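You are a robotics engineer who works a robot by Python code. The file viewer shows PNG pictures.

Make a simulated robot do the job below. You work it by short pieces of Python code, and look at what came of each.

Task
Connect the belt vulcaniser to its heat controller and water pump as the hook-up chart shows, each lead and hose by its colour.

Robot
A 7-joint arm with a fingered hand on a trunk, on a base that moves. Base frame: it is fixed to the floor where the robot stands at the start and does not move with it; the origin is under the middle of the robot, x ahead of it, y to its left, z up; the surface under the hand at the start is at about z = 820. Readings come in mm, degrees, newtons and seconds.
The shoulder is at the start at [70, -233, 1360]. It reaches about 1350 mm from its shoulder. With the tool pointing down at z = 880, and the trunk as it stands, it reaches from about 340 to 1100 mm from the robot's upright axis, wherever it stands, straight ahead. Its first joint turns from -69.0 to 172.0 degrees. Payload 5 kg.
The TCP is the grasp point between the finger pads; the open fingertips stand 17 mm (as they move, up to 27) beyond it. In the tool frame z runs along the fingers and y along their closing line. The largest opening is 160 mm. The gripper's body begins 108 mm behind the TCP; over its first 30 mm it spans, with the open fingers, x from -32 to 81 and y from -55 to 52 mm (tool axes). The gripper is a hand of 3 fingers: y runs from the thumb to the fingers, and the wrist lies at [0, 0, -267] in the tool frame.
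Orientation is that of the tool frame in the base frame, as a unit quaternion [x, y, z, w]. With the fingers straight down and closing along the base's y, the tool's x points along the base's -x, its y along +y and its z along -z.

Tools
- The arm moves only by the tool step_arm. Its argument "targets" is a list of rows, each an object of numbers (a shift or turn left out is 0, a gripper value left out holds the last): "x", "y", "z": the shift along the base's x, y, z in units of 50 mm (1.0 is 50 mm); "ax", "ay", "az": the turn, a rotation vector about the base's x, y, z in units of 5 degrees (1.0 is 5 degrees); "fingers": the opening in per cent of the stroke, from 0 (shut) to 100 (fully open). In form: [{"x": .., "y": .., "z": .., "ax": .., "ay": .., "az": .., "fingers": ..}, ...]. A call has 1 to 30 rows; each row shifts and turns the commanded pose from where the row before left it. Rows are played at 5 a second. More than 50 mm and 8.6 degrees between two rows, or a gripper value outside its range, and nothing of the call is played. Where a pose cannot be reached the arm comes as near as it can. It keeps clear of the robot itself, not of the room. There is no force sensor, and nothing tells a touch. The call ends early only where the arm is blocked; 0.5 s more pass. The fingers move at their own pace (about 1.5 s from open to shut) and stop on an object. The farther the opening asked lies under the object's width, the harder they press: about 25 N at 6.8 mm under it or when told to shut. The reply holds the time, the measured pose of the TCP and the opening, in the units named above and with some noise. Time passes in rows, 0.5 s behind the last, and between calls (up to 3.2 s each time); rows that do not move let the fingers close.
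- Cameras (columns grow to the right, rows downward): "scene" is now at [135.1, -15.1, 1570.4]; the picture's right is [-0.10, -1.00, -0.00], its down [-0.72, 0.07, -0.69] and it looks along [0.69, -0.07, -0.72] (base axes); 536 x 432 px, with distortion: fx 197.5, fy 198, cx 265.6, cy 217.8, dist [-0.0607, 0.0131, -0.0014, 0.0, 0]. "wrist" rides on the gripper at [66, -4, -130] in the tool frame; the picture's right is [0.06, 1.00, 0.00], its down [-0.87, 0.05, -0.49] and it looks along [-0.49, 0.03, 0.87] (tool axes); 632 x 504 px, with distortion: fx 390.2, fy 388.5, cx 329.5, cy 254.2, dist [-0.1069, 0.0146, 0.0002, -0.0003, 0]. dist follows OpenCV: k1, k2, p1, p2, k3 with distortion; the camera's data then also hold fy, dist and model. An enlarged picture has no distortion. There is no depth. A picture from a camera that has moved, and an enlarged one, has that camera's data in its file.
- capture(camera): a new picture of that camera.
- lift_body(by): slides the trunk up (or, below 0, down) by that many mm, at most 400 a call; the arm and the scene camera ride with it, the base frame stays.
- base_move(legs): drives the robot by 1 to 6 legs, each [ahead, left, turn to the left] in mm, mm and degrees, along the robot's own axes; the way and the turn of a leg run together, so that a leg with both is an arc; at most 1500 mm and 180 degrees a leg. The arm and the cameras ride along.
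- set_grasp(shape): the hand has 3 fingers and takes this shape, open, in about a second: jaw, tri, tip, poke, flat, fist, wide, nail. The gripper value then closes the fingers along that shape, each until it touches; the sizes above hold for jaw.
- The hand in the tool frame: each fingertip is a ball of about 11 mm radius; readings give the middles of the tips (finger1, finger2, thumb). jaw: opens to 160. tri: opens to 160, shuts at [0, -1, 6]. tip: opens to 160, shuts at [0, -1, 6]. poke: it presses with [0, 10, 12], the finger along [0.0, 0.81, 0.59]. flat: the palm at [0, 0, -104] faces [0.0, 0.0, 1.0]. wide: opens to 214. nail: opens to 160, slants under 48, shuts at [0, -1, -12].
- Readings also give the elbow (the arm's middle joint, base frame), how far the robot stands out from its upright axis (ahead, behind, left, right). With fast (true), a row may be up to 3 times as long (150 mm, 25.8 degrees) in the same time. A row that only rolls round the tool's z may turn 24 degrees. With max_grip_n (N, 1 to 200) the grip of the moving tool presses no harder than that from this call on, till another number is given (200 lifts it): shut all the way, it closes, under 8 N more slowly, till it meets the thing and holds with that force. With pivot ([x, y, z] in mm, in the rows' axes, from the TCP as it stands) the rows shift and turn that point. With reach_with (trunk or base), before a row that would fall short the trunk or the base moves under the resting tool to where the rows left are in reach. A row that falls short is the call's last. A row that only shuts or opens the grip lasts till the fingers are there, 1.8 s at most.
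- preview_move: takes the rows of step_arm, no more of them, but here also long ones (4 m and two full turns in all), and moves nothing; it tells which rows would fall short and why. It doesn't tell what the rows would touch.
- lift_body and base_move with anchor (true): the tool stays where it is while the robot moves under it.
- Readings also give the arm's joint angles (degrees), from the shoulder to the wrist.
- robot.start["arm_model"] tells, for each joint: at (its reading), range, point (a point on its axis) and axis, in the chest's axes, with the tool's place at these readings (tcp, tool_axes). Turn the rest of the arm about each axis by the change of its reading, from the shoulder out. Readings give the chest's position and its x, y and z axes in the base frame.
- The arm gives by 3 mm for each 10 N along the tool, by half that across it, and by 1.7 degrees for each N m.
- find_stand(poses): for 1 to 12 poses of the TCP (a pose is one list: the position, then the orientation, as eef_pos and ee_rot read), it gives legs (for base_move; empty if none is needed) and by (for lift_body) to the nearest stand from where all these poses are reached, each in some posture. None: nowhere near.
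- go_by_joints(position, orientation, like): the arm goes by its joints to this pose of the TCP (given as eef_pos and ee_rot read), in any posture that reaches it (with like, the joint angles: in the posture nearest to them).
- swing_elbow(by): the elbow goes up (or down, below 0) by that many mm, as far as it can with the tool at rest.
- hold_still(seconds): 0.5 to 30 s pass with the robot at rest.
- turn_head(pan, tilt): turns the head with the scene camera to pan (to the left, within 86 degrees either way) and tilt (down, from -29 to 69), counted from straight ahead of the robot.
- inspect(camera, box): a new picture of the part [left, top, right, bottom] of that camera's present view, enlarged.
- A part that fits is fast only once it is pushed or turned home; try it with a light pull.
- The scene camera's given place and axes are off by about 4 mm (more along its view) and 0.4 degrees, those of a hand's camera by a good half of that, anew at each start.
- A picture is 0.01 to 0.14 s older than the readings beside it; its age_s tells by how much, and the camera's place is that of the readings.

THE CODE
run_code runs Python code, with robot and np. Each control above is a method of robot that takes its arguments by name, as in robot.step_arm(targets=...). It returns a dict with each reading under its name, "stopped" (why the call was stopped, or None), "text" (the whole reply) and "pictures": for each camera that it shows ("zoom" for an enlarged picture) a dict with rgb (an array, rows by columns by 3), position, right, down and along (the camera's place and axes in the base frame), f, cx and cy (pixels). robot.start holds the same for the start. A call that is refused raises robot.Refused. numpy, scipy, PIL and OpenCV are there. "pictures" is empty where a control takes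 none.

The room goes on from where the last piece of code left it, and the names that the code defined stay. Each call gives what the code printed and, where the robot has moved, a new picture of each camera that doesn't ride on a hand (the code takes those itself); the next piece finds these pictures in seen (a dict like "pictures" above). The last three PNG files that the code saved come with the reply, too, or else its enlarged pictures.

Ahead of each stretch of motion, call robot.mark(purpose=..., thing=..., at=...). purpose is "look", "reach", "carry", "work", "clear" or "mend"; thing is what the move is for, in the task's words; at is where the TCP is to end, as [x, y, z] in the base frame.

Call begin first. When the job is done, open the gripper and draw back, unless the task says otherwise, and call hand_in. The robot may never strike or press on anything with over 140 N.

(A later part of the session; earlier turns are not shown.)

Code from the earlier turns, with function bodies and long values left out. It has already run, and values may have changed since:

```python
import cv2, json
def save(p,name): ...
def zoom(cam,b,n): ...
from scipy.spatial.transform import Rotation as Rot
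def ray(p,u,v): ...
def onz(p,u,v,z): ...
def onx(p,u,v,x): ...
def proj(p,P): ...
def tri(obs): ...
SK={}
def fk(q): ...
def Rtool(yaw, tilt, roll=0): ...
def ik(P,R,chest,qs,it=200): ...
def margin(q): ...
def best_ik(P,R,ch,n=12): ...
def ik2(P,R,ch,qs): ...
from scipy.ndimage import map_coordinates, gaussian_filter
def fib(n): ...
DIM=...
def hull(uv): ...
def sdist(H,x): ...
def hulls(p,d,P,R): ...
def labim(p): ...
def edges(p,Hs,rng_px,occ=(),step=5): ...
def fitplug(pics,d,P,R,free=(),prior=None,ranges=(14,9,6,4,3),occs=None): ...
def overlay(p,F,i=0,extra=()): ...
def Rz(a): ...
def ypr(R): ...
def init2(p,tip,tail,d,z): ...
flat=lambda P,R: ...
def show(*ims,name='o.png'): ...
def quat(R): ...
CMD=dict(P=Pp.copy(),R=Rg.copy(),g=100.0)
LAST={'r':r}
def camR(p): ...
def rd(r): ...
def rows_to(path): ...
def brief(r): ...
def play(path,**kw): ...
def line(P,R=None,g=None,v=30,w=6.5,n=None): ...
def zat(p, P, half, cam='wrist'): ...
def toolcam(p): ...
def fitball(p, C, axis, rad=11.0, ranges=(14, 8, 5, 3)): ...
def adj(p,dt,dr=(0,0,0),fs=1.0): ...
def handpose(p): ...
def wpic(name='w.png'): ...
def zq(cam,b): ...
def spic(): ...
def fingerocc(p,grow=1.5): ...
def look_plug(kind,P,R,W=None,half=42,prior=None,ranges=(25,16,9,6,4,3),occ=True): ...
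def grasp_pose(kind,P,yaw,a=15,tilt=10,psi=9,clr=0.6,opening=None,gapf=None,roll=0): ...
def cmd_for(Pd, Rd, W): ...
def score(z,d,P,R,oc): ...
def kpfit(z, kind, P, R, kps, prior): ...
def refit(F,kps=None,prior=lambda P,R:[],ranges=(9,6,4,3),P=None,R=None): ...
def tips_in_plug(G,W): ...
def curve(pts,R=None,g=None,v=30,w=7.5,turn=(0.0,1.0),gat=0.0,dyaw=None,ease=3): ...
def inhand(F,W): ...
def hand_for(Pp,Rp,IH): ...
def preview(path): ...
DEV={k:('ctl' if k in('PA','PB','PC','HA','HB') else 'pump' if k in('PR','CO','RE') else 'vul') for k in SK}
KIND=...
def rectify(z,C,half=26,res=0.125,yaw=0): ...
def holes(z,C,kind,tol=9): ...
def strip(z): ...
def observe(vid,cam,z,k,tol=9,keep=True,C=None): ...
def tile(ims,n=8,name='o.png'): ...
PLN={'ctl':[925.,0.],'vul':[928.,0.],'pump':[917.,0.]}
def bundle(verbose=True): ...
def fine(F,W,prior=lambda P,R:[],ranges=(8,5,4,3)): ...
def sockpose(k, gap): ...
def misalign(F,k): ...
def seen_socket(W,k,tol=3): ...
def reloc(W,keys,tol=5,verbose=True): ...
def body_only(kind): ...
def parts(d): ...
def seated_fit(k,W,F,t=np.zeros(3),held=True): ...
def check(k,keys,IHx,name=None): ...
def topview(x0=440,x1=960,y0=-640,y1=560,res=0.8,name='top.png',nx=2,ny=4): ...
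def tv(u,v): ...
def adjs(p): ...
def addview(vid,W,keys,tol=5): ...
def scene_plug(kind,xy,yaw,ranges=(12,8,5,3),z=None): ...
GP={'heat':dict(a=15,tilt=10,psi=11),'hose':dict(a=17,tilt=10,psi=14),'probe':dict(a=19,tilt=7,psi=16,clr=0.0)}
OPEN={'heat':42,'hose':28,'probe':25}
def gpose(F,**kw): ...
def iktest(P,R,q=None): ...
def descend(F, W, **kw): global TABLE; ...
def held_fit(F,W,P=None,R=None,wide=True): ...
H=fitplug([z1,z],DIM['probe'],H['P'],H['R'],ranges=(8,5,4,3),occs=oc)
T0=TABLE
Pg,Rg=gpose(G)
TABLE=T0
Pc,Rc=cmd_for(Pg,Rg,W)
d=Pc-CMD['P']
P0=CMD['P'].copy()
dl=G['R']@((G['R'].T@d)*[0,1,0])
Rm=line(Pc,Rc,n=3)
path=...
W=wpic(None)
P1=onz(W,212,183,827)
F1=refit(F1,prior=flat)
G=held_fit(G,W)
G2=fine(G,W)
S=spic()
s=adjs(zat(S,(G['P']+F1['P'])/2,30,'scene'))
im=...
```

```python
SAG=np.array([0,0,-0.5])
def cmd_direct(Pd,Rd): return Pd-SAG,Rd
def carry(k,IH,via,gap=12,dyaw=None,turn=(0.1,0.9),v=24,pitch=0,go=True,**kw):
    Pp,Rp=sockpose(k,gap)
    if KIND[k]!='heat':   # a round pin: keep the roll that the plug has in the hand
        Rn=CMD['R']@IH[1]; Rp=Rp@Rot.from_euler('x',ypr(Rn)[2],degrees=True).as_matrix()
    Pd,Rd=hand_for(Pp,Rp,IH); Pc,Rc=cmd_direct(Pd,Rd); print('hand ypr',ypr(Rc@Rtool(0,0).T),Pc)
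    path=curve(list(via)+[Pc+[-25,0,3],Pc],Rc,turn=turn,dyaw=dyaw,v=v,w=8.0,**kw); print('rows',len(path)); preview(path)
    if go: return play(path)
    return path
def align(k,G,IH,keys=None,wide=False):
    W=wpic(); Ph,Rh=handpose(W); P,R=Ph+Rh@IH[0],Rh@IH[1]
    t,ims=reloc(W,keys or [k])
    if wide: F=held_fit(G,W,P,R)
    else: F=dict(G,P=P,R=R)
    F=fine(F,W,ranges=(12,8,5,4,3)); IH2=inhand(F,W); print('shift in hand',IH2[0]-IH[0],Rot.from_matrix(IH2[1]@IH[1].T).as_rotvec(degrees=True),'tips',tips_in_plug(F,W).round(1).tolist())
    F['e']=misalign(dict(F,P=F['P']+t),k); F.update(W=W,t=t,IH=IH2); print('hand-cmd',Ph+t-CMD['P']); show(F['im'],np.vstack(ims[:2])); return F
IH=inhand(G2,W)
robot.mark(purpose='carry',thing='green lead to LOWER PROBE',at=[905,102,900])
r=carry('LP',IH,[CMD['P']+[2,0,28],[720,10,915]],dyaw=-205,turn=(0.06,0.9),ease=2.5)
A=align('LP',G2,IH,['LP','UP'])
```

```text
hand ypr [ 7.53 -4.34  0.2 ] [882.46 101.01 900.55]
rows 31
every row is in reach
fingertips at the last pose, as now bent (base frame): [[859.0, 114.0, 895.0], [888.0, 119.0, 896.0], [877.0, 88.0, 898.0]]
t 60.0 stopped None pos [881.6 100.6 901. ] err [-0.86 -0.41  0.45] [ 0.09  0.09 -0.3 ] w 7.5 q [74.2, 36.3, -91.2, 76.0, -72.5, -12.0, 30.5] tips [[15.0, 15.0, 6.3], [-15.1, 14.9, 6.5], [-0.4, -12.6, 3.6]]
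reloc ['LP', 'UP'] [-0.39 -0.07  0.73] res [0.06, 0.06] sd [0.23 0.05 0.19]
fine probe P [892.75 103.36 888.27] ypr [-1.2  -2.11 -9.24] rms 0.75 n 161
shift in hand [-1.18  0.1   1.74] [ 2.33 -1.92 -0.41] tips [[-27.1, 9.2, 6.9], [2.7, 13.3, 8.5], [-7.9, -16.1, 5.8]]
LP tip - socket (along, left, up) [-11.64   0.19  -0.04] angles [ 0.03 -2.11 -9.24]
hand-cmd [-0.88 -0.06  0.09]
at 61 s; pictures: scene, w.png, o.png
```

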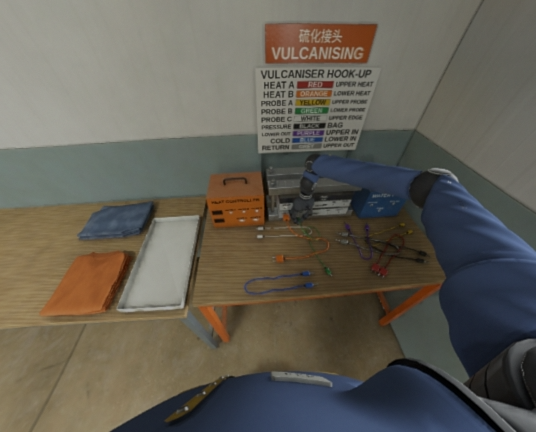

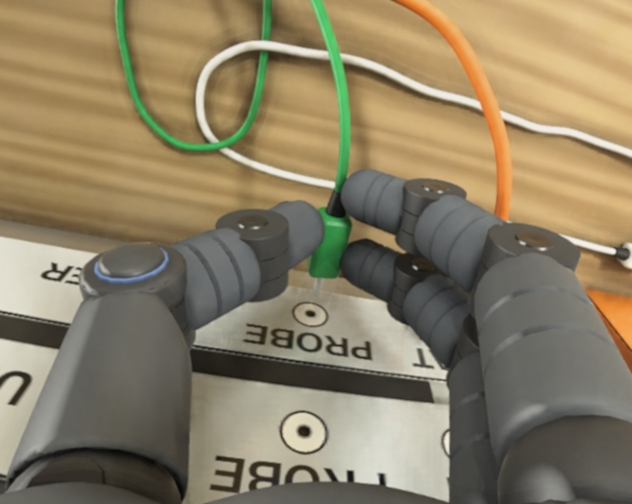

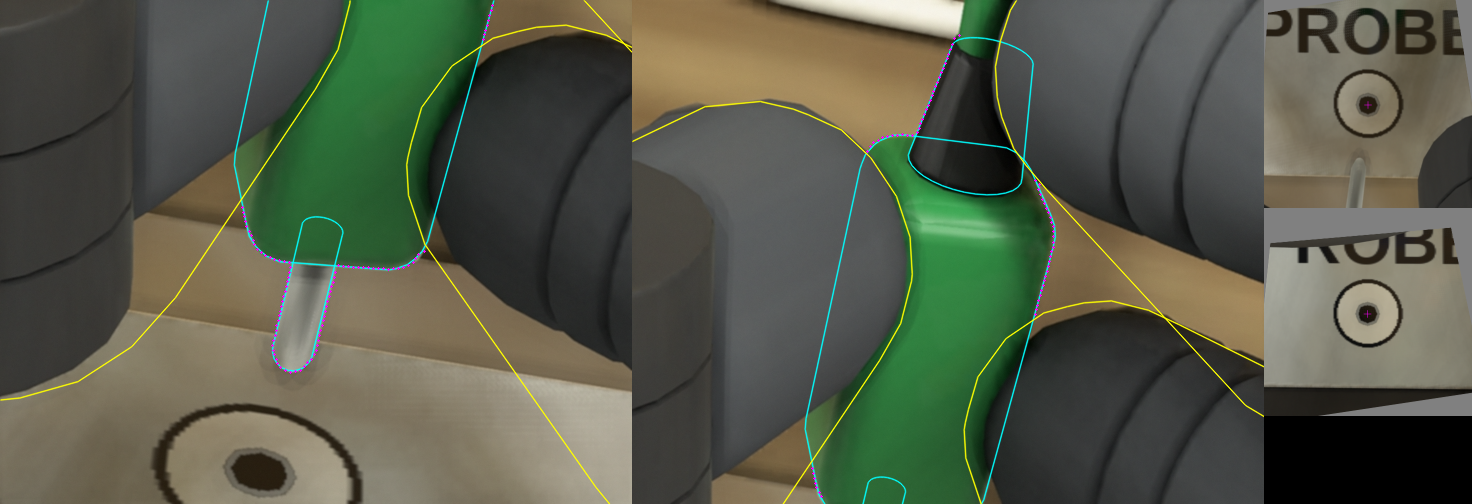

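```python
Fm=fitplug(A['zs'],DIM['probe'],A['P'],A['R'],free=('rp','Lp'),ranges=(5,4,3),occs=[fingerocc(z,.3) for z in A['zs']]); print(Fm['P'],ypr(Fm['R']),Fm['rms'],Fm['d']['rp'],Fm['d']['Lp'])
DIM['probe'].update(rp=1.75,Lp=13.8)
A2=fine(A,A['W']); e=misalign(dict(A2,P=A2['P']+A['t']),'LP'); A2.update(W=A['W'],t=A['t'],IH=inhand(A2,A['W']),e=e)
def feed(k,A,depth=5,fixang=True,**kw):
    """correct the pin tip sideways (and its direction), then go 'depth' mm into the hole"""
    d=DIM[KIND[k]]; Rs=Rz(PLN[DEV[k]][1]); n=Rs[:,0]; e=A['e']; tip=A['P']+A['t']+A['R']@[d['L']/2+d['Lp'],0,0]
    Ph,Rh=handpose(A['W']); Ph=Ph+A['t']; a=ypr(Rs.T@A['R'])
    keep=np.array([np.clip(a[0],-.7,.7),np.clip(a[1],-1.5,1.0),a[2] if KIND[k]!='heat' else 0]) if fixang else a
    dR=Rs@Rot.from_euler('ZYX',keep,degrees=True).as_matrix()@A['R'].T
    P1=CMD['P']+(tip+dR@(Ph-tip)-Ph)-Rs@[0,e[1],e[2]]; R1=dR@CMD['R']; gap=-e[0]
    print('correction',P1-CMD['P'],Rot.from_matrix(dR).as_rotvec(degrees=True))
    ss=[gap*.35,gap*.7] if gap>7 else [gap*.3]
    ss+=list(np.linspace(gap-1,gap+depth,int(np.ceil((depth+1)/3))+1))
    return play([(P1+n*s,R1,None) for s in ss],**kw)
robot.mark(purpose='work',thing='green lead into LOWER PROBE',at=(CMD['P']+[26,0,0]).tolist())
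r=feed('LP',A2,5)
Gc=check('LP',['UP'],A2['IH'],'w.png'); show(Gc['im'])
```

```text
[892.31 103.29 889.05] [-0.83  0.11 -7.92] 0.5172449169935833 1.7149885066855386 14.160203363882642
fine probe P [892.41 103.28 888.96] ypr [-0.91 -1.39 -8.77] rms 0.58 n 159
LP tip - socket (along, left, up) [-11.67   0.25   0.31] angles [ 0.32 -1.39 -8.77]
correction [-0.01 -0.25 -0.31] [ 0. -0. -0.]
t 66.6 stopped None pos [897.5 100.3 900.3] err [-1.62 -0.1   0.06] [ 0.08  0.2  -0.3 ] w 7.5 q [74.5, 34.8, -91.2, 72.8, -72.5, -11.3, 28.9] tips [[14.6, 14.0, 6.5], [-15.1, 14.9, 6.5], [-0.4, -12.6, 3.6]]
reloc ['UP'] [-0.02  0.33  0.04] res [0.0] sd [1.06 0.16 0.74]
LP face of plug - socket [-10.56   0.43   0.69] angles [ 0.37  0.33 -3.69] rms 0.87 n 140
hand - cmd [-1.16  0.83 -0.47] tips [[-24.8, 9.8, 1.9], [4.3, 14.7, 4.6], [-6.5, -14.7, 4.3]]
at 67 s; pictures: scene, w.png, o.png
```

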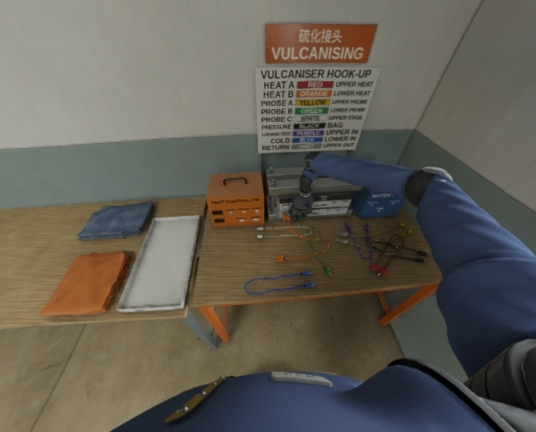

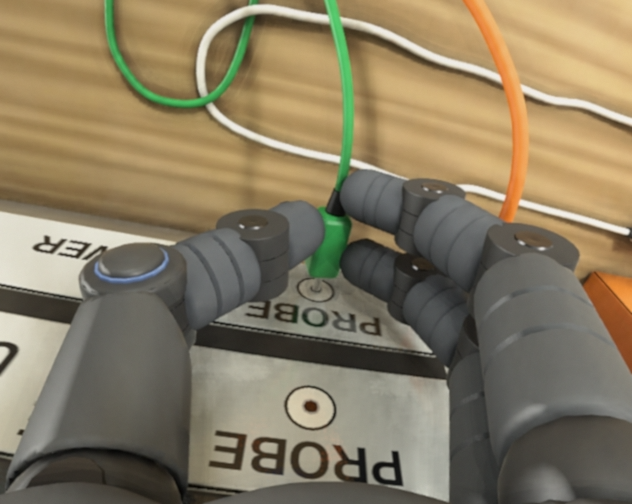

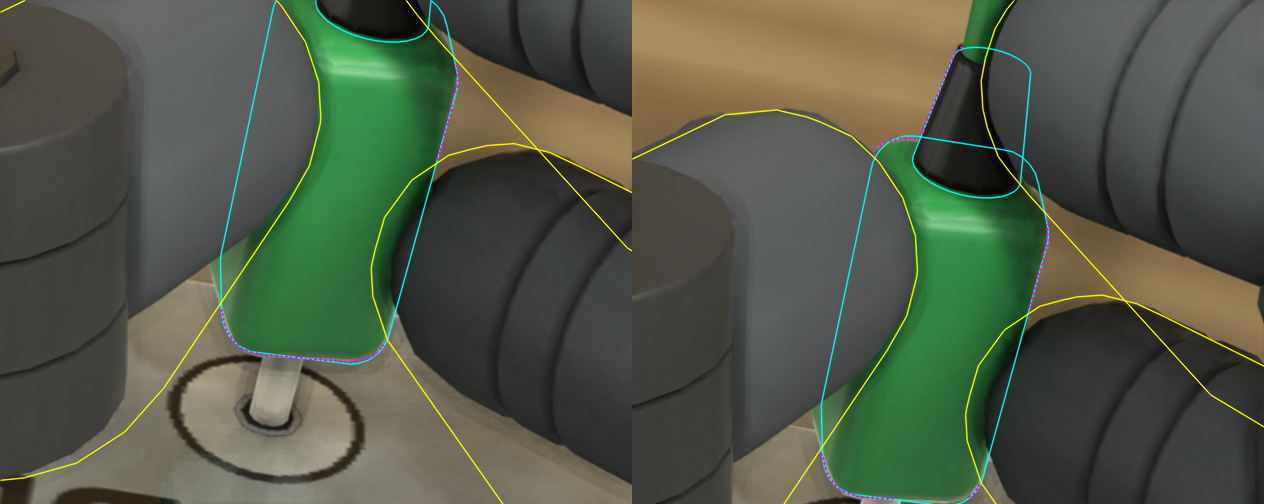

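```python
def seated_fit(k,W,F,t=np.zeros(3),held=True):
    kind=KIND[k]; d=body_only(kind); R0_=Rz(PLN[DEV[k]][1]); P0=F['P']
    zs=[zat(W,P0+R0_@[d['L']/4,0,0],26),zat(W,P0+R0_@[-d['L']/4,0,0],26)]; ocs=[fingerocc(z,0.3) for z in zs]
    wr=np.array([1.5 if kind=='heat' else 0.02,1.0,1.0])
    pr=lambda P,R:np.r_[(R0_.T@(P+t+R@[d['L']/2+3,0,0]-SK[k]))[1:]*6,Rot.from_matrix(R0_.T@R).as_rotvec(degrees=True)*wr]
    G=fitplug(zs,d,P0,F['R'],prior=pr,ranges=(30,18,9,6,4,3),occs=ocs); G.update(kind=kind,z=zs[0],zs=zs,im=np.hstack([overlay(z,G,i,ocs[i]) for i,z in enumerate(zs)]))
    e=R0_.T@(G['P']+t+G['R']@[d['L']/2,0,0]-SK[k]); print(k,'face of plug - socket',e,'angles',ypr(R0_.T@G['R']),'rms',round(G['rms'],2),'n',G['n']); G['gap']=-e[0]; return G
def push(k,ss,**kw):
    n=Rz(PLN[DEV[k]][1])[:,0]; P0=CMD['P'].copy(); return play([(P0+n*s,CMD['R'],None) for s in ss],**kw)
r=push('LP',(3.5,7,10,12,13.5))
Gc=check('LP',['UP'],A2['IH'],'w.png'); show(Gc['im'])
```

```text
t 67.8 stopped None pos [909.3  99.6 900.4] err [-3.31 -0.51  0.16] [ 0.17  0.55 -0.07] w 7.7 q [74.7, 33.6, -91.3, 69.9, -72.6, -10.4, 27.4] tips [[14.6, 14.0, 6.5], [-14.7, 17.0, 6.9], [-0.4, -12.3, 4.4]]
reloc ['UP'] [-0.39 -0.83 -0.67] res [0.0] sd [1.02 0.17 0.79]
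LP face of plug - socket [-0.16  0.11  0.03] angles [  0.32  -1.9  -13.92] rms 0.6 n 167
hand - cmd [-4.19  0.42 -0.52] tips [[-24.8, 8.6, 5.8], [3.8, 15.4, 8.1], [-6.2, -15.2, 2.3]]
at 68 s; pictures: scene, w.png, o.png
```

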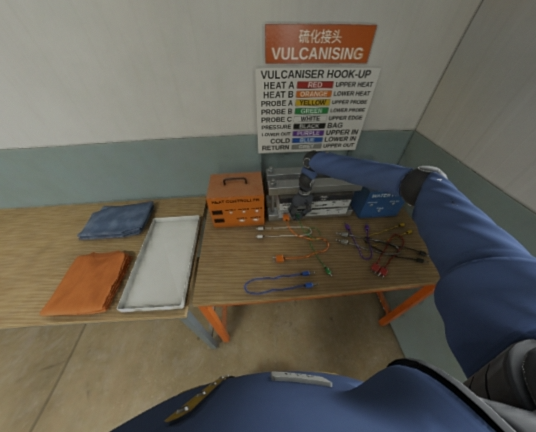

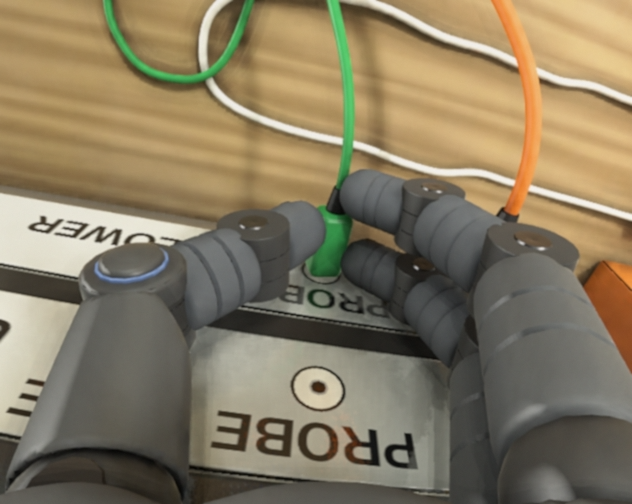

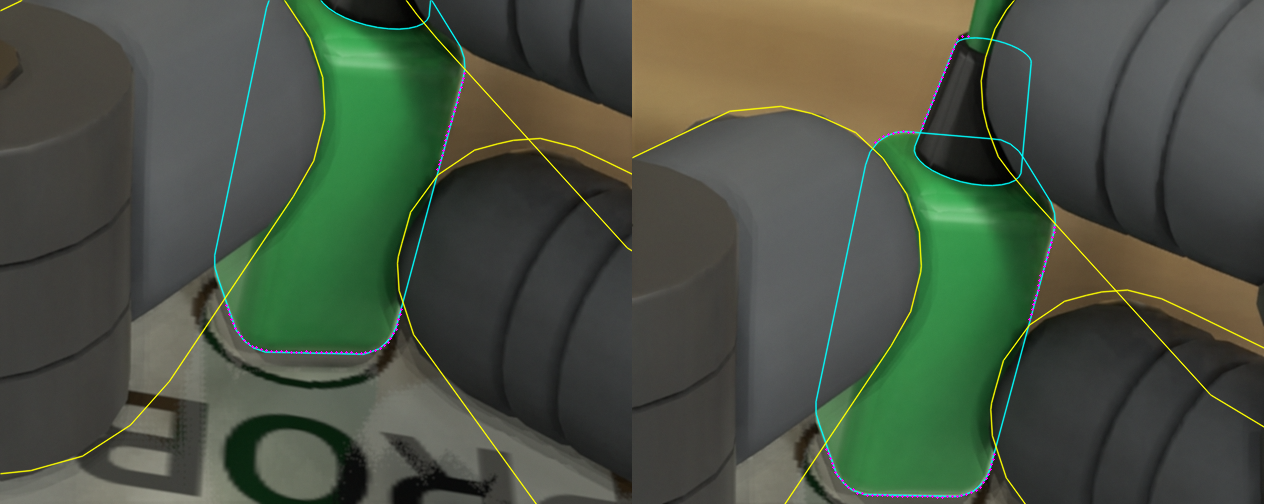

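```python
def ring_offset(z,k,excl=(),tol=3.0):
    """apparent shift (left, up) of the printed ring of socket k on its plane"""
    yaw=PLN[DEV[k]][1]; im,X,uv=rectify(z,SK[k],yaw=yaw); g=gaussian_filter(im.astype(np.float32).max(2) if DEV[k]!='vul' or k=='BAG' else im.astype(np.float32).mean(2),1.0); g=gaussian_filter(im.astype(np.float32).mean(2),1.0); n=len(g); res=.125
    ok=np.ones((n,n),bool); f=uv.reshape(-1,2); ok&=((f[:,0]>2)&(f[:,0]<629)&(f[:,1]>2)&(f[:,1]<501)).reshape(n,n)
    for H in excl:
        m=np.zeros((504,632),np.uint8); cv2.fillConvexPoly(m,H[0].astype(np.int32),1); m=cv2.dilate(m,np.ones((7,7),np.uint8))
        ok&=cv2.remap(m,uv[...,0],uv[...,1],cv2.INTER_NEAREST)==0
    th=np.radians(np.arange(0,360,3)); sp=9.5*(KIND[k]=='heat'); N=np.c_[np.cos(th),np.sin(th)]; C=np.c_[np.sign(N[:,0])*sp,0*th]
    if sp: xs=np.arange(-9,9.1,.5); C=np.vstack([C,np.c_[xs,0*xs],np.c_[xs,0*xs]]); N=np.vstack([N,np.tile([0,1.],(len(xs),1)),np.tile([0,-1.],(len(xs),1))])
    def samp(o,rad,A,order=1): q=(C+N*rad+o)/res+n//2; return map_coordinates(A,[q[:,1],q[:,0]],order=order,mode='nearest')
    okf=ok.astype(np.float32); best=(-1e9,)
    def sc(o):
        v=(samp(o,RING-1.0,okf,0)>0)&(samp(o,RING+.1,okf,0)>0); a=samp(o,RING-.9,g); b=samp(o,RING,g)
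        return (((a-b)/(a+b+10))[v]).sum()/(v.sum()+10),v.sum()
    for st,rg,c in ((.4,tol,None),(.08,.4,1)):
        c0=np.zeros(2) if c is None else best[1]
        for a in np.arange(-rg,rg+1e-6,st):
            for b in np.arange(-rg,rg+1e-6,st):
                s,cnt=sc(c0+[a,b])
                if s>best[0]: best=(s,c0+[a,b],cnt)
    o=best[1]; q=(C+N*RING+o)/res+n//2
    for a,b in q[::2]: cv2.circle(im,(int(a),int(b)),1,(255,0,255),-1)
    px=[map_coordinates(uv[...,c],[[o[1]/res+n//2],[o[0]/res+n//2]],order=1)[0] for c in (0,1)]
    return -o,best[0],best[2],np.array(px),im[88:328,88:328] if not sp else cv2.resize(im[48:368,48:368],(240,240))
W=Gc['W']; z=zat(W,SK['UP'],26); im,X,uv=rectify(z,SK['UP']); hs,_=holes(z,SK['UP'],'probe'); o,d=ray(z,*hs[0]['px']); C=o+d*(SK['UP'][0]-o[0])/d[0]
im,X,uv=rectify(z,C); g=im.mean(2); Y,Xx=np.mgrid[:len(g),:len(g)]; rr=np.hypot(Y-208,Xx-208)*.125
print([(round(a,2),int(g[(rr>a-.07)&(rr<a+.07)].mean())) for a in np.arange(7,9.3,.125)])
RING=8.1
robot.mark(purpose='work',thing='light pull on the green plug in LOWER PROBE',at=(CMD['P']-[4,0,0]).tolist())
r=push('LP',(-2.2,-4.3))
def check(k,keys,IHx,name=None):
    W=wpic(name); Ph,Rh=handpose(W); t,ims=reloc(W,keys,verbose=False) if keys else (np.zeros(3),[])
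    G=seated_fit(k,W,dict(P=Ph+Rh@IHx[0],R=Rh@IHx[1]),t)
    z=zat(W,SK[k],26); o,s,cnt,px,im=ring_offset(z,k,hulls(z,G['d'],G['P'],G['R'])+fingerocc(z,1.0))
    # move the camera so that this ring lies on the map, too
    oo,d=ray(z,*px); M=np.eye(3)-np.outer(d,d); A_=np.eye(3)/1.0**2+M/.1**2; b=M@(SK[k]-oo)/.1**2+t/1.0**2*0.5
    for kk in keys:
        dd=SK[kk]-(oo+t); dd/=np.linalg.norm(dd); M2=np.eye(3)-np.outer(dd,dd); A_+=M2/.15**2; b+=M2@t/.15**2
    t2=np.linalg.solve(A_,b); print('ring',o,'score',round(s,2),cnt,'t',t,'->',t2)
    G=seated_fit(k,W,G,t2); G.update(W=W,t=t2,ring=im,IH=inhand(G,W))
    print('hand - cmd',Rz(PLN[DEV[k]][1]).T@(Ph+t2-CMD['P']),'tips',tips_in_plug(G,W).round(1).tolist()); show(G['im'][:,:632],im); return G
Gd=check('LP',['UP'],inhand(Gc,Gc['W']),'w.png')
```

```text
[(np.float64(7.0), 154), (np.float64(7.12), 152), (np.float64(7.25), 145), (np.float64(7.38), 131), (np.float64(7.5), 110), (np.float64(7.62), 84), (np.float64(7.75), 58), (np.float64(7.88), 35), (np.float64(8.0), 26), (np.float64(8.12), 26), (np.float64(8.25), 35), (np.float64(8.38), 49), (np.float64(8.5), 66), (np.float64(8.62), 86), (np.float64(8.75), 105), (np.float64(8.88), 118), (np.float64(9.0), 123), (np.float64(9.12), 124), (np.float64(9.25), 124)]
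t 68.3 stopped None pos [907.5  98.4 900.6] err [-0.81 -1.8   0.36] [ 0.07  0.31 -0.07] w 7.7 q [74.6, 33.9, -91.2, 70.5, -72.5, -10.7, 27.6] tips [[14.6, 14.0, 6.5], [-14.7, 17.0, 6.9], [-0.4, -12.3, 4.4]]
LP face of plug - socket [-0.24 -0.03  0.12] angles [  0.65  -1.8  -13.93] rms 0.56 n 143
ring [-0.44  0.28] score 0.46 43 t [0.04 0.33 0.13] -> [-0.5   0.32  0.48]
LP face of plug - socket [-0.75  0.02  0.26] angles [  0.82  -1.2  -12.99] rms 0.65 n 145
hand - cmd [-1.1   0.06  0.12] tips [[-25.3, 8.8, 5.5], [3.3, 15.3, 8.2], [-7.0, -15.2, 2.7]]
at 68 s; pictures: scene, w.png, o.png
```

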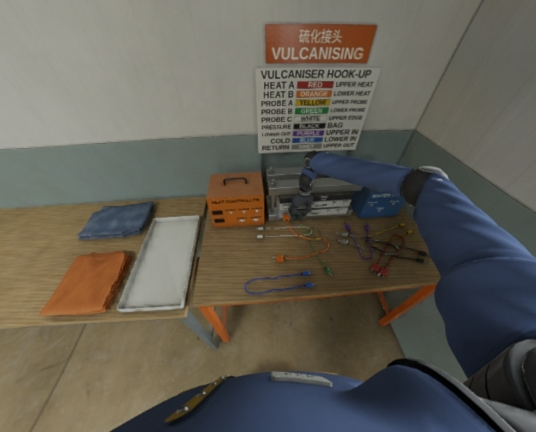

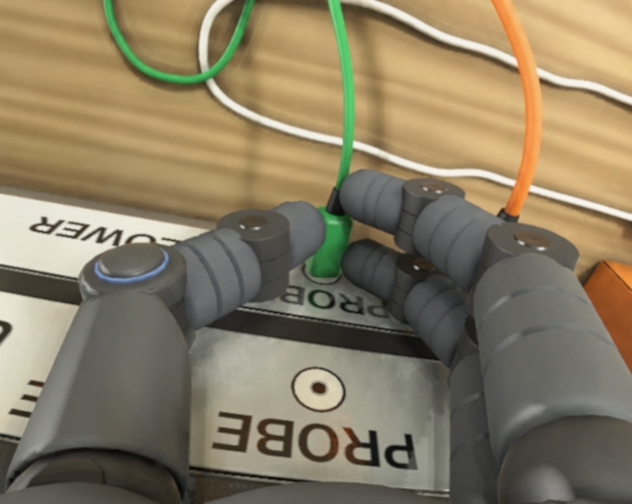

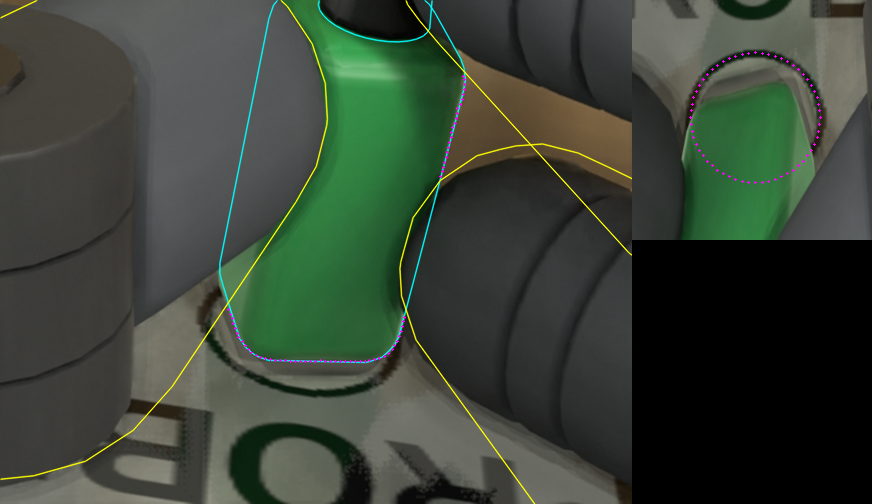

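```python
r=push('LP',(-1.8,))
Ge=check('LP',['UP'],Gd['IH'])
top=topview(x0=560,y0=-200,y1=520,res=0.6,ny=3)
```

```text
t 68.8 stopped None pos [907.2  98.4 900.6] err [ 0.68 -1.84  0.36] [-0.03  0.08 -0.19] w 7.7 q [74.6, 34.1, -91.1, 71.0, -72.3, -10.9, 27.8] tips [[14.6, 14.0, 6.5], [-14.7, 17.0, 6.9], [-0.4, -12.3, 4.4]]
LP face of plug - socket [ 0.91  0.25 -0.44] angles [  0.68  -2.04 -12.49] rms 0.67 n 147
ring [-2.84  1.64] score 0.1 5 t [-1.05  0.31 -1.31] -> [ 0.98  2.24 -2.87]
LP face of plug - socket [ 2.03  1.95 -0.57] angles [  0.16  -4.01 -11.95] rms 1.31 n 143
hand - cmd [ 4.53  2.39 -3.02] tips [[-24.3, 9.0, 4.9], [4.3, 16.1, 6.2], [-5.6, -14.8, 1.7]]
at 69 s; pictures: scene, o.png, top.png
```

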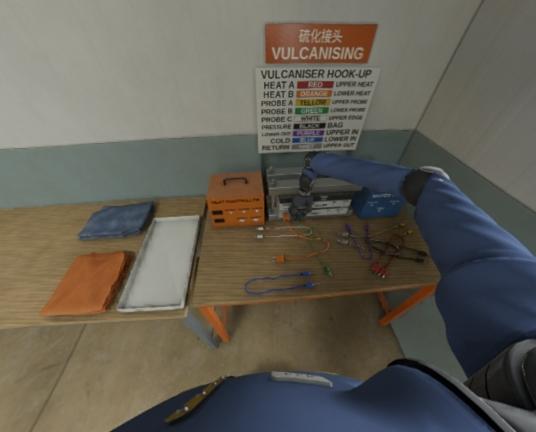

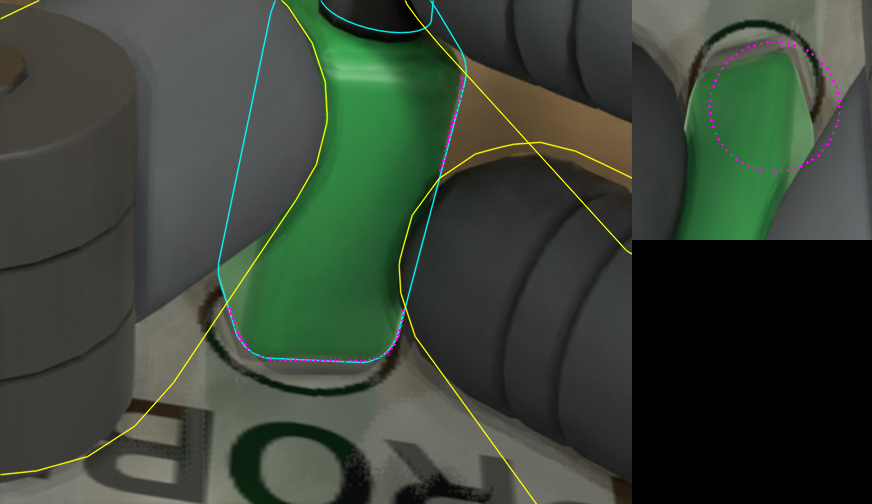

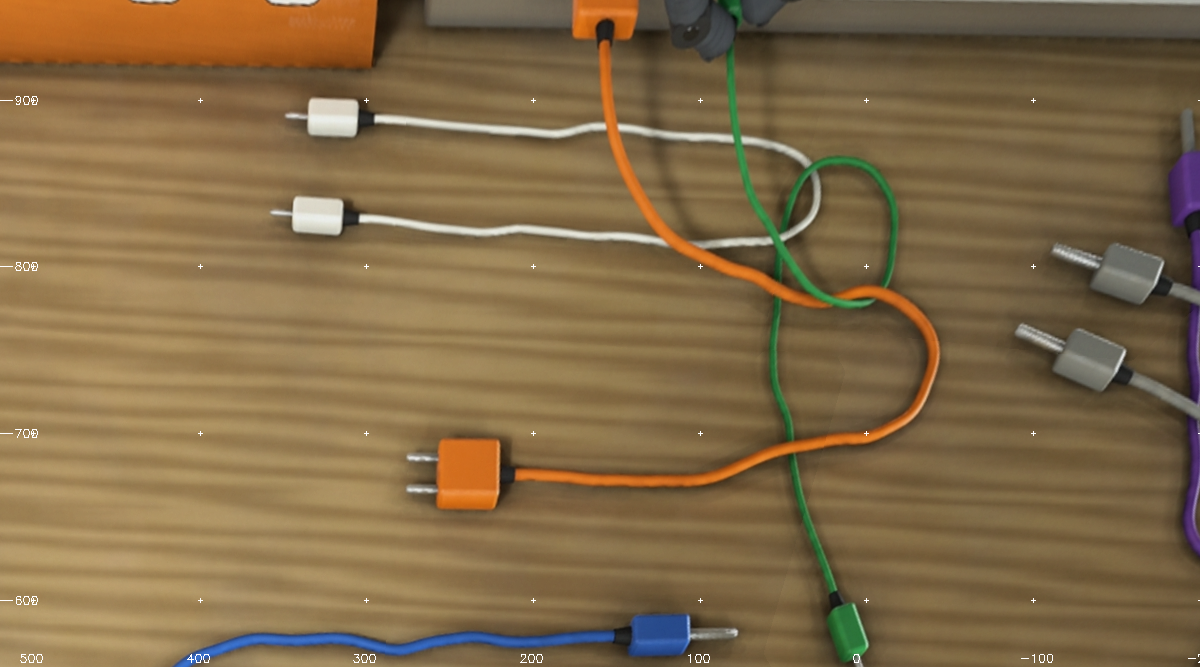

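```python
def shifted(p,t):
    q=dict(p); q['position']=np.array(p['position'])+t; return q
def check(k,keys,IHx,name=None):
    W=wpic(name); Ph,Rh=handpose(W); t,ims=reloc(W,keys,verbose=False) if keys else ((CMD['P']+SAG-Ph)*[0,.6,.6],[])
    G=seated_fit(k,W,dict(P=Ph+Rh@IHx[0],R=Rh@IHx[1]),t)
    z=zat(W,SK[k]-t,26); zt=shifted(z,t); o,s,cnt,px,im=ring_offset(zt,k,hulls(z,G['d'],G['P'],G['R'])+fingerocc(z,1.0),tol=2.0 if keys else 4.0)
    oo,d=ray(z,*px); M=np.eye(3)-np.outer(d,d); ok=s>0.2 and cnt>=14; A_=np.eye(3)/1.0**2+ok*M/.1**2; b=ok*M@(SK[k]-oo)/.1**2+t/1.0**2*0.5
    for kk in keys:
        dd=SK[kk]-(oo+t); dd/=np.linalg.norm(dd); M2=np.eye(3)-np.outer(dd,dd); A_+=M2/.15**2; b+=M2@t/.15**2
    t2=np.linalg.solve(A_,b); print('ring',o,'score',round(s,2),cnt,'t',t,'->',t2)
    G=seated_fit(k,W,G,t2); G.update(W=W,t=t2,ring=im,IH=inhand(G,W))
    print('hand - cmd',Rz(PLN[DEV[k]][1]).T@(Ph+t2-CMD['P']),'tips',tips_in_plug(G,W).round(1).tolist()); show(G['im'][:,:632],im); return G
_topview=topview
def topview(*a,**k):
    global zq
    z0=zq; zq=lambda cam,b: adjs(z0(cam,b))
    try: return _topview(*a,**k)
    finally: zq=z0
def release(k,unload=1.2,op=None):
    n=Rz(PLN[DEV[k]][1])[:,0]; P=CMD['P']+n*unload
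    robot.mark(purpose='clear',thing='plug in '+NAME[k],at=(P+[-30,0,40]).tolist())
    return play([(P,CMD['R'],None),(P,CMD['R'],(op or OPEN[KIND[k]])/1.6)],max_grip_n=200)
NAME=dict(PA='PROBE A',PB='PROBE B',PC='PROBE C',HA='HEAT A',HB='HEAT B',UH='UPPER HEAT',UP='UPPER PROBE',UE='UPPER EDGE',UI='UPPER IN',UO='UPPER OUT',BAG='BAG',LH='LOWER HEAT',LP='LOWER PROBE',LI='LOWER IN',LO='LOWER OUT',PR='PRESSURE',CO='COLD',RE='RETURN')
def reach(F,via,thing,dyaw=None,above=26,turn=(0.12,0.92),op=None,go=True,**kw):
    Pg,Rg=gpose(F,**kw); path=curve(list(via)+[Pg+[0,0,above]],Rg,g=(op or OPEN[F['kind']])/1.6,gat=0.3,turn=turn,dyaw=dyaw,w=8.3,ease=2.5); print('rows',len(path)); preview(path)
    if not go: return path
    robot.mark(purpose='reach',thing=thing,at=Pg.tolist()); return play(path)
def relook(F,half=32):
    W=wpic(); G=held_fit(F,W) if False else None
    kind=F['kind']; d=DIM[kind]; z=zat(W,F['P'],half+8); oc=fingerocc(z,1.0); c=[]
    for dx in np.arange(-6,6.1,1.5):
        for dy in np.arange(-6,6.1,1.5):
            for da in (-8,-4,0,4,8): P_=F['P']+[dx,dy,0]; R_=Rz(da)@F['R']; c.append((score(z,d,P_,R_,oc),P_,R_))
    c.sort(key=lambda t:-t[0]); best=None
    pr=lambda P_,R_:np.r_[flat(P_,R_)*.5,(P_[2]-820.5-d['H']/2)*1.0]
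    for sc,P_,R_ in c[:4]:
        G=fitplug([z],d,P_,R_,prior=pr,ranges=(14,8,5,4,3),occs=[oc]); s=score(z,d,G['P'],G['R'],oc)
        if best is None or s>best[0]: best=(s,G)
    G=best[1]; G.update(kind=kind,z=z,W=W,im=overlay(z,G,0,oc)); print('relook',G['P'],ypr(G['R']),'rms',round(G['rms'],2),'score',round(best[0],1),'hand-cmd',handpose(W)[0]-CMD['P']); show(G['im']); return G
Ge=check('LP',['UP'],Gd['IH'])
FW2=scene_plug('probe',[840,330],85)
r=release('LP',unload=1.5)
r=reach(FW2,[CMD['P']+[-8,0,28],CMD['P']+[-55,40,55],[835,290,900]],'white lead, first plug')
FW2=relook(FW2)
```

```text
LP face of plug - socket [ 0.91  0.25 -0.45] angles [  0.68  -1.97 -12.69] rms 0.67 n 147
ring [0.   1.36] score 0.45 44 t [-1.05  0.31 -1.31] -> [-2.8   0.03 -0.16]
LP face of plug - socket [-0.49  0.15  0.06] angles [  1.15  -0.57 -10.88] rms 0.67 n 152
hand - cmd [ 0.8   0.11 -0.31] tips [[-25.4, 9.3, 4.5], [3.3, 15.6, 7.3], [-7.3, -15.0, 2.8]]
scene probe [842.67 330.54 826.8 ] 85.7 rms 0.19
t 70.1 stopped None pos [907.7  99.6 900.4] err [-0.31 -0.6   0.16] [-0.03  0.08 -0.19] w 25.1 q [74.5, 34.1, -91.2, 70.9, -72.3, -11.0, 27.8] tips [[14.8, 23.0, 5.5], [-14.6, 23.7, 5.9], [-0.2, -25.3, 5.1]]
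rows 15
every row is in reach
fingertips at the last pose, as now bent (base frame): [[820.0, 306.0, 856.0], [819.0, 336.0, 859.0], [867.0, 322.0, 859.0]]
t 73.5 stopped None pos [842.3 320.5 864. ] err [-0.16 -0.93  0.77] [-0.03  0.19 -0.28] w 24.8 q [77.9, 20.5, -103.9, 74.9, -66.4, -4.2, -37.1] tips [[14.8, 23.0, 5.5], [-14.6, 23.7, 5.9], [-0.2, -25.3, 5.1]]
relook [844.96 330.44 827.08] [85.79  1.   -0.25] rms 0.52 score 9.0 hand-cmd [ 1.07 -0.66 -0.94]
at 73 s; pictures: scene, w.png, o.png
```

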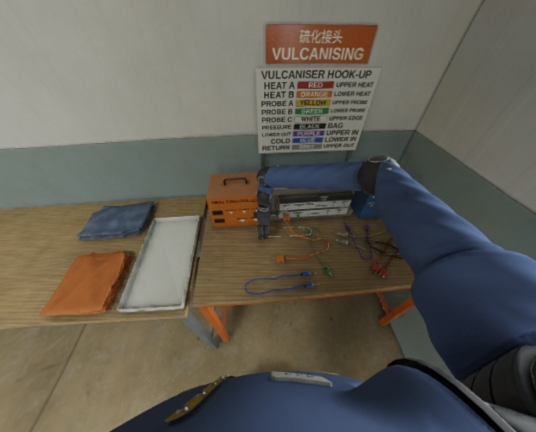

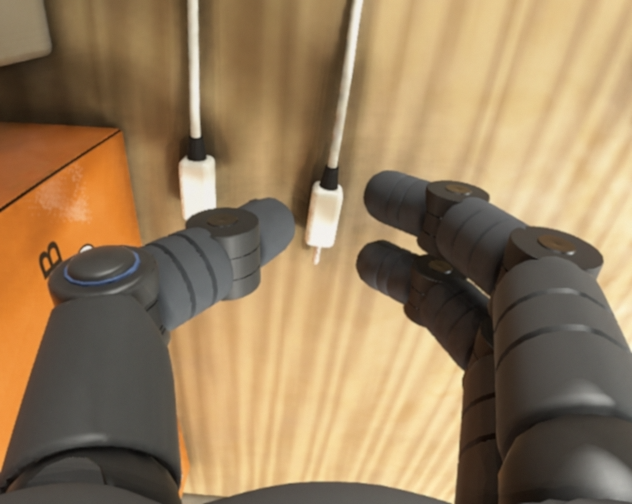

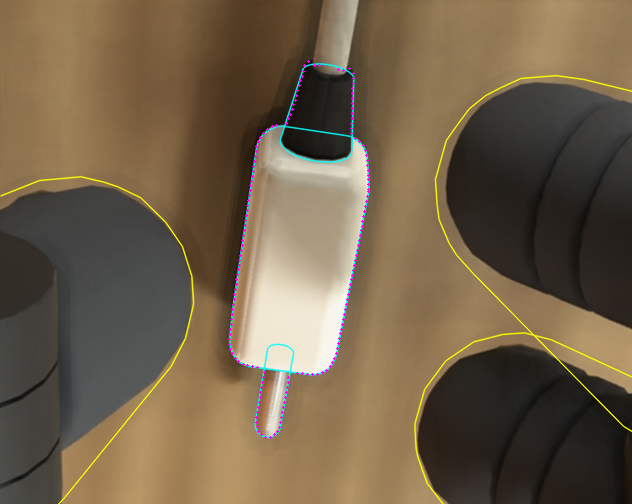

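```python
GP['probe']=dict(a=11.3,tilt=4,psi=6,clr=-0.3)
def descend(F,grip=200,**kw):
    global TABLE
    W=F['W']; T0=TABLE; TABLE=kw.pop('table',F['P'][2]-DIM[F['kind']]['H']/2); Pg,Rg=gpose(F,**kw); TABLE=T0
    Pc,Rc=cmd_for(Pg,Rg,W); Rc=Rg; print('descend by',Pc-CMD['P'],'to',Pc)
    d=Pc-CMD['P']; P0=CMD['P'].copy(); Rm=line(Pc,Rc,n=2)[0][1]
    path=[(P0+d*[min(1,s*2.2),min(1,s*2.2),s],Rm if s<.3 else Rc,None) for s in (.22,.58,.87,1)]+[(Pc,Rc,None),(Pc,Rc,0),(Pc,Rc,None)]
    play(path,max_grip_n=grip)
    W=wpic(); G=held_fit(F,W); G=fine(G,W); G.update(W=W,IH=inhand(G,W)); print('tips',tips_in_plug(G,W).round(1).tolist(),'hand-cmd',handpose(W)[0]-CMD['P']); show(G['im']); return G
G=descend(FW2,14)
```

```text
descend by [  1.19  -0.24 -25.07] to [843.65 321.18 838.16]
t 75.5 stopped None pos [843.4 321.3 840.2] err [-0.25  0.12  2.04] [-0.11  0.1  -0.01] w 9.5 q [76.4, 19.5, -104.4, 72.4, -65.0, -4.3, -38.8] tips [[15.0, 16.3, 5.8], [-14.7, 15.2, 5.8], [0.9, -14.9, 5.3]]
held [844.15 330.74 828.67] [81.66 -0.41 -2.46] rms 0.64 score 8.2 tips [[-25.6, 11.5, 4.3], [3.8, 15.5, 6.3], [-6.3, -16.8, 4.3]]
fine probe P [844.16 330.77 828.67] ypr [81.85 -0.53 -2.86] rms 0.66 n 191
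tips [[-25.6, 11.5, 4.4], [3.8, 15.4, 6.4], [-6.4, -16.8, 4.2]] hand-cmd [1.13 0.93 0.92]
at 76 s; pictures: scene, w.png, o.png
```

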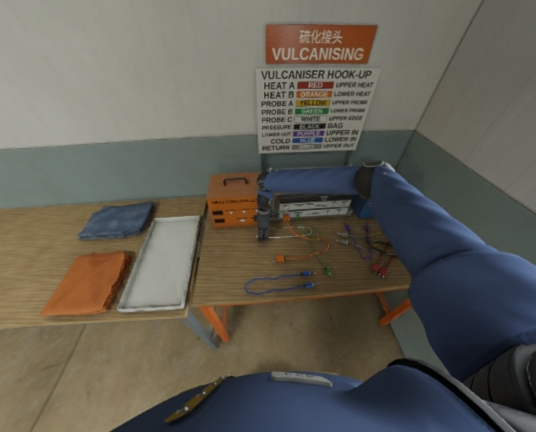

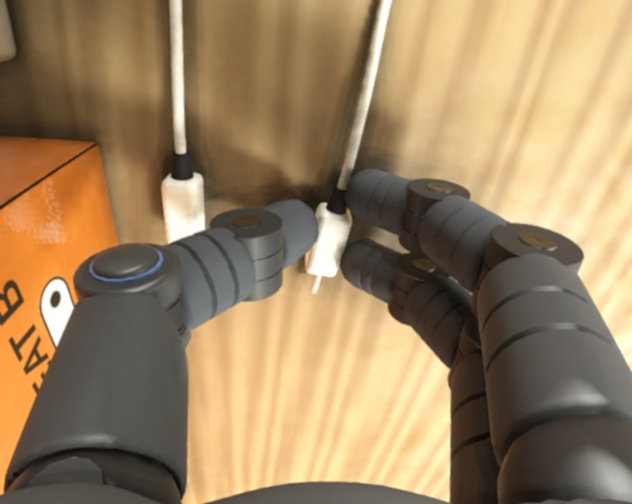

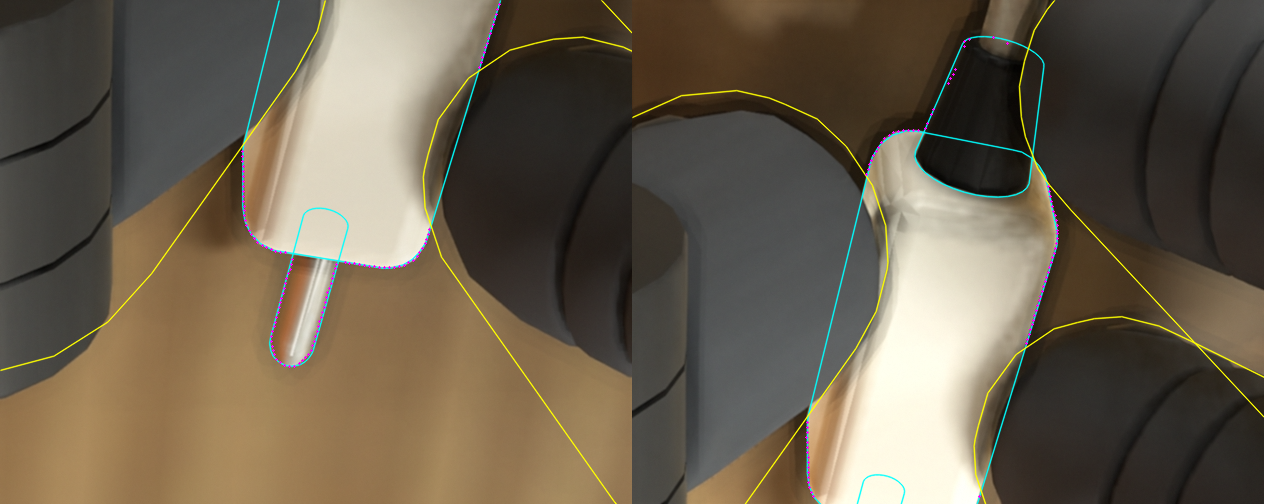

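```python
robot.mark(purpose='carry',thing='white lead to UPPER EDGE',at=[905,42,962])
r=carry('UE',G['IH'],[CMD['P']+[-2,-3,28],[812,230,930],[815,100,962]],turn=(0.1,0.85))
A=align('UE',G,G['IH'],['UE'])
top=topview(x0=560,y0=-200,y1=520,res=0.6,ny=3)
```

```text
hand ypr [ 8.68 -3.48  0.09] [881.97  41.56 963.17]
rows 19
every row is in reach
fingertips at the last pose, as now bent (base frame): [[865.0, 55.0, 956.0], [894.0, 59.0, 958.0], [884.0, 27.0, 958.0]]
t 79.7 stopped None pos [881.2  41.4 963.8] err [-0.77 -0.16  0.63] [-0.02  0.14 -0.19] w 0.0 q [81.7, 40.7, -97.1, 78.7, -73.4, -5.7, 29.0] tips [[14.2, 6.8, 5.2], [-15.2, 6.1, 5.1], [0.1, -3.5, 3.3]]
reloc ['UE'] [-2.06  0.69 -1.75] res [0.01] sd [0.86 0.12 0.97]
fine probe P [892.34  41.95 949.38] ypr [ 7.61 -4.11 -3.13] rms 1.02 n 17
shift in hand [-0.47 -0.76  4.91] [-0.03 -4.02 -8.89] tips [[-22.6, 6.2, 11.3], [6.8, 6.0, 11.1], [-8.3, -3.9, 12.5]]
UE tip - socket (along, left, up) [-12.52   3.87  -2.49] angles [ 8.83 -4.11 -3.13]
hand-cmd [-1.    0.09 -0.19]
at 80 s; pictures: scene, w.png, o.png, top.png
```

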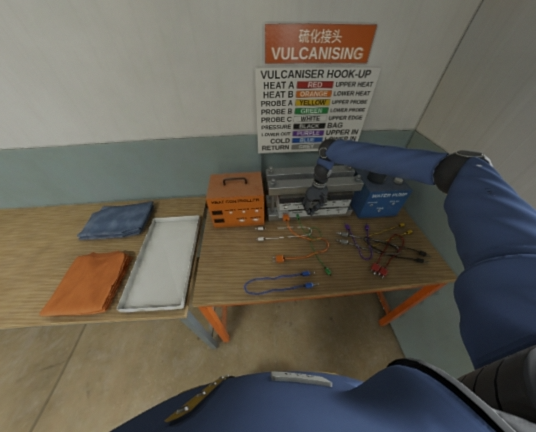

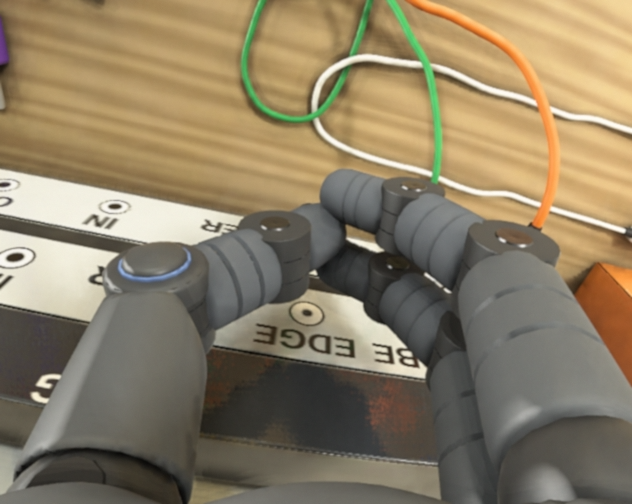

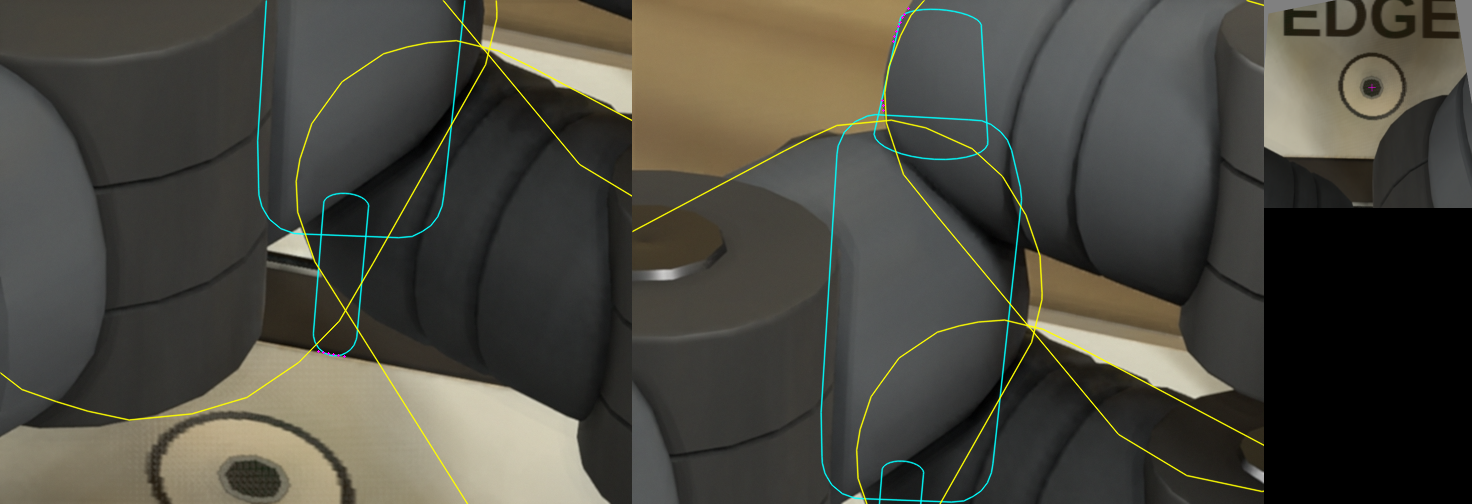

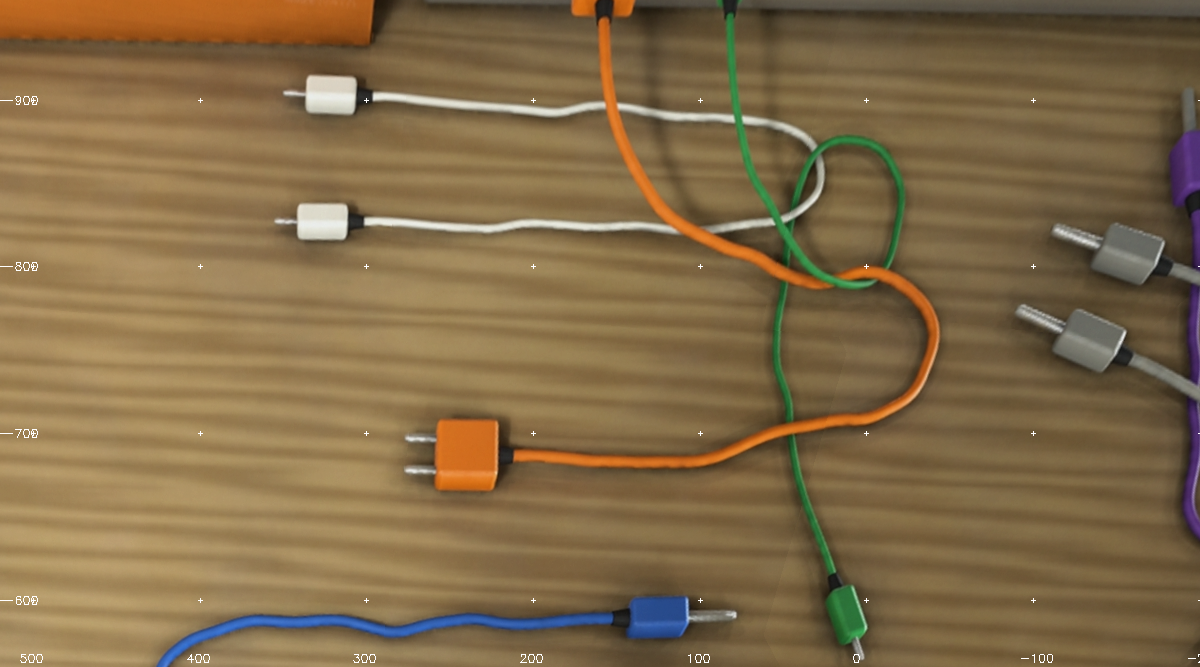

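```python
FW2=scene_plug('probe',[829,328],88)
robot.mark(purpose='mend',thing='white lead, first plug: pick it up again',at=[829,320,830])
r=robot.set_grasp(shape='nail'); LAST['r']=r; brief(r)
Pg,Rg=gpose(FW2,tilt=2,psi=7)
path=curve([CMD['P']+[-45,30,8],[825,270,920],Pg+[0,0,18]],Rg,g=25/1.6,gat=0.0,turn=(0.12,0.92),w=8.3,ease=2.5,v=26); preview(path)
r=play(path,max_grip_n=200)
FW2=relook(FW2)
S=spic(); s=zat(S,CMD['P']+[0,0,30],60,'scene'); save(s,'s.png')
```

```text
scene probe [826.32 326.6  826.8 ] 89.9 rms 0.2
t 80.6 stopped None pos [881.1  41.4 963.8] err [-0.87 -0.16  0.63] [-0.12  0.02 -0.08] w 159.5 q [81.7, 40.7, -97.1, 78.8, -73.3, -5.9, 29.1] tips [[15.7, 82.0, 9.1], [-15.0, 87.0, 8.1], [-0.1, -87.3, 7.4]]
every row is in reach
fingertips at the last pose, as now bent (base frame): [[747.0, 292.0, 845.0], [738.0, 322.0, 847.0], [913.0, 327.0, 848.0]]
t 84.4 stopped None pos [825.3 315.4 854.8] err [-1.59 -1.77  0.38] [ 0.12 -0.11  0.02] w 25.5 q [79.9, 19.9, -109.0, 77.2, -64.4, -3.5, -39.1] tips [[14.5, 22.9, -12.2], [-15.6, 23.1, -11.8], [0.4, -25.3, -13.2]]
relook [828.26 325.43 826.64] [89.66  1.13 -0.26] rms 0.54 score 8.8 hand-cmd [ 0.8  -2.17 -1.87]
at 84 s; pictures: scene, w.png, o.png, s.png
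```

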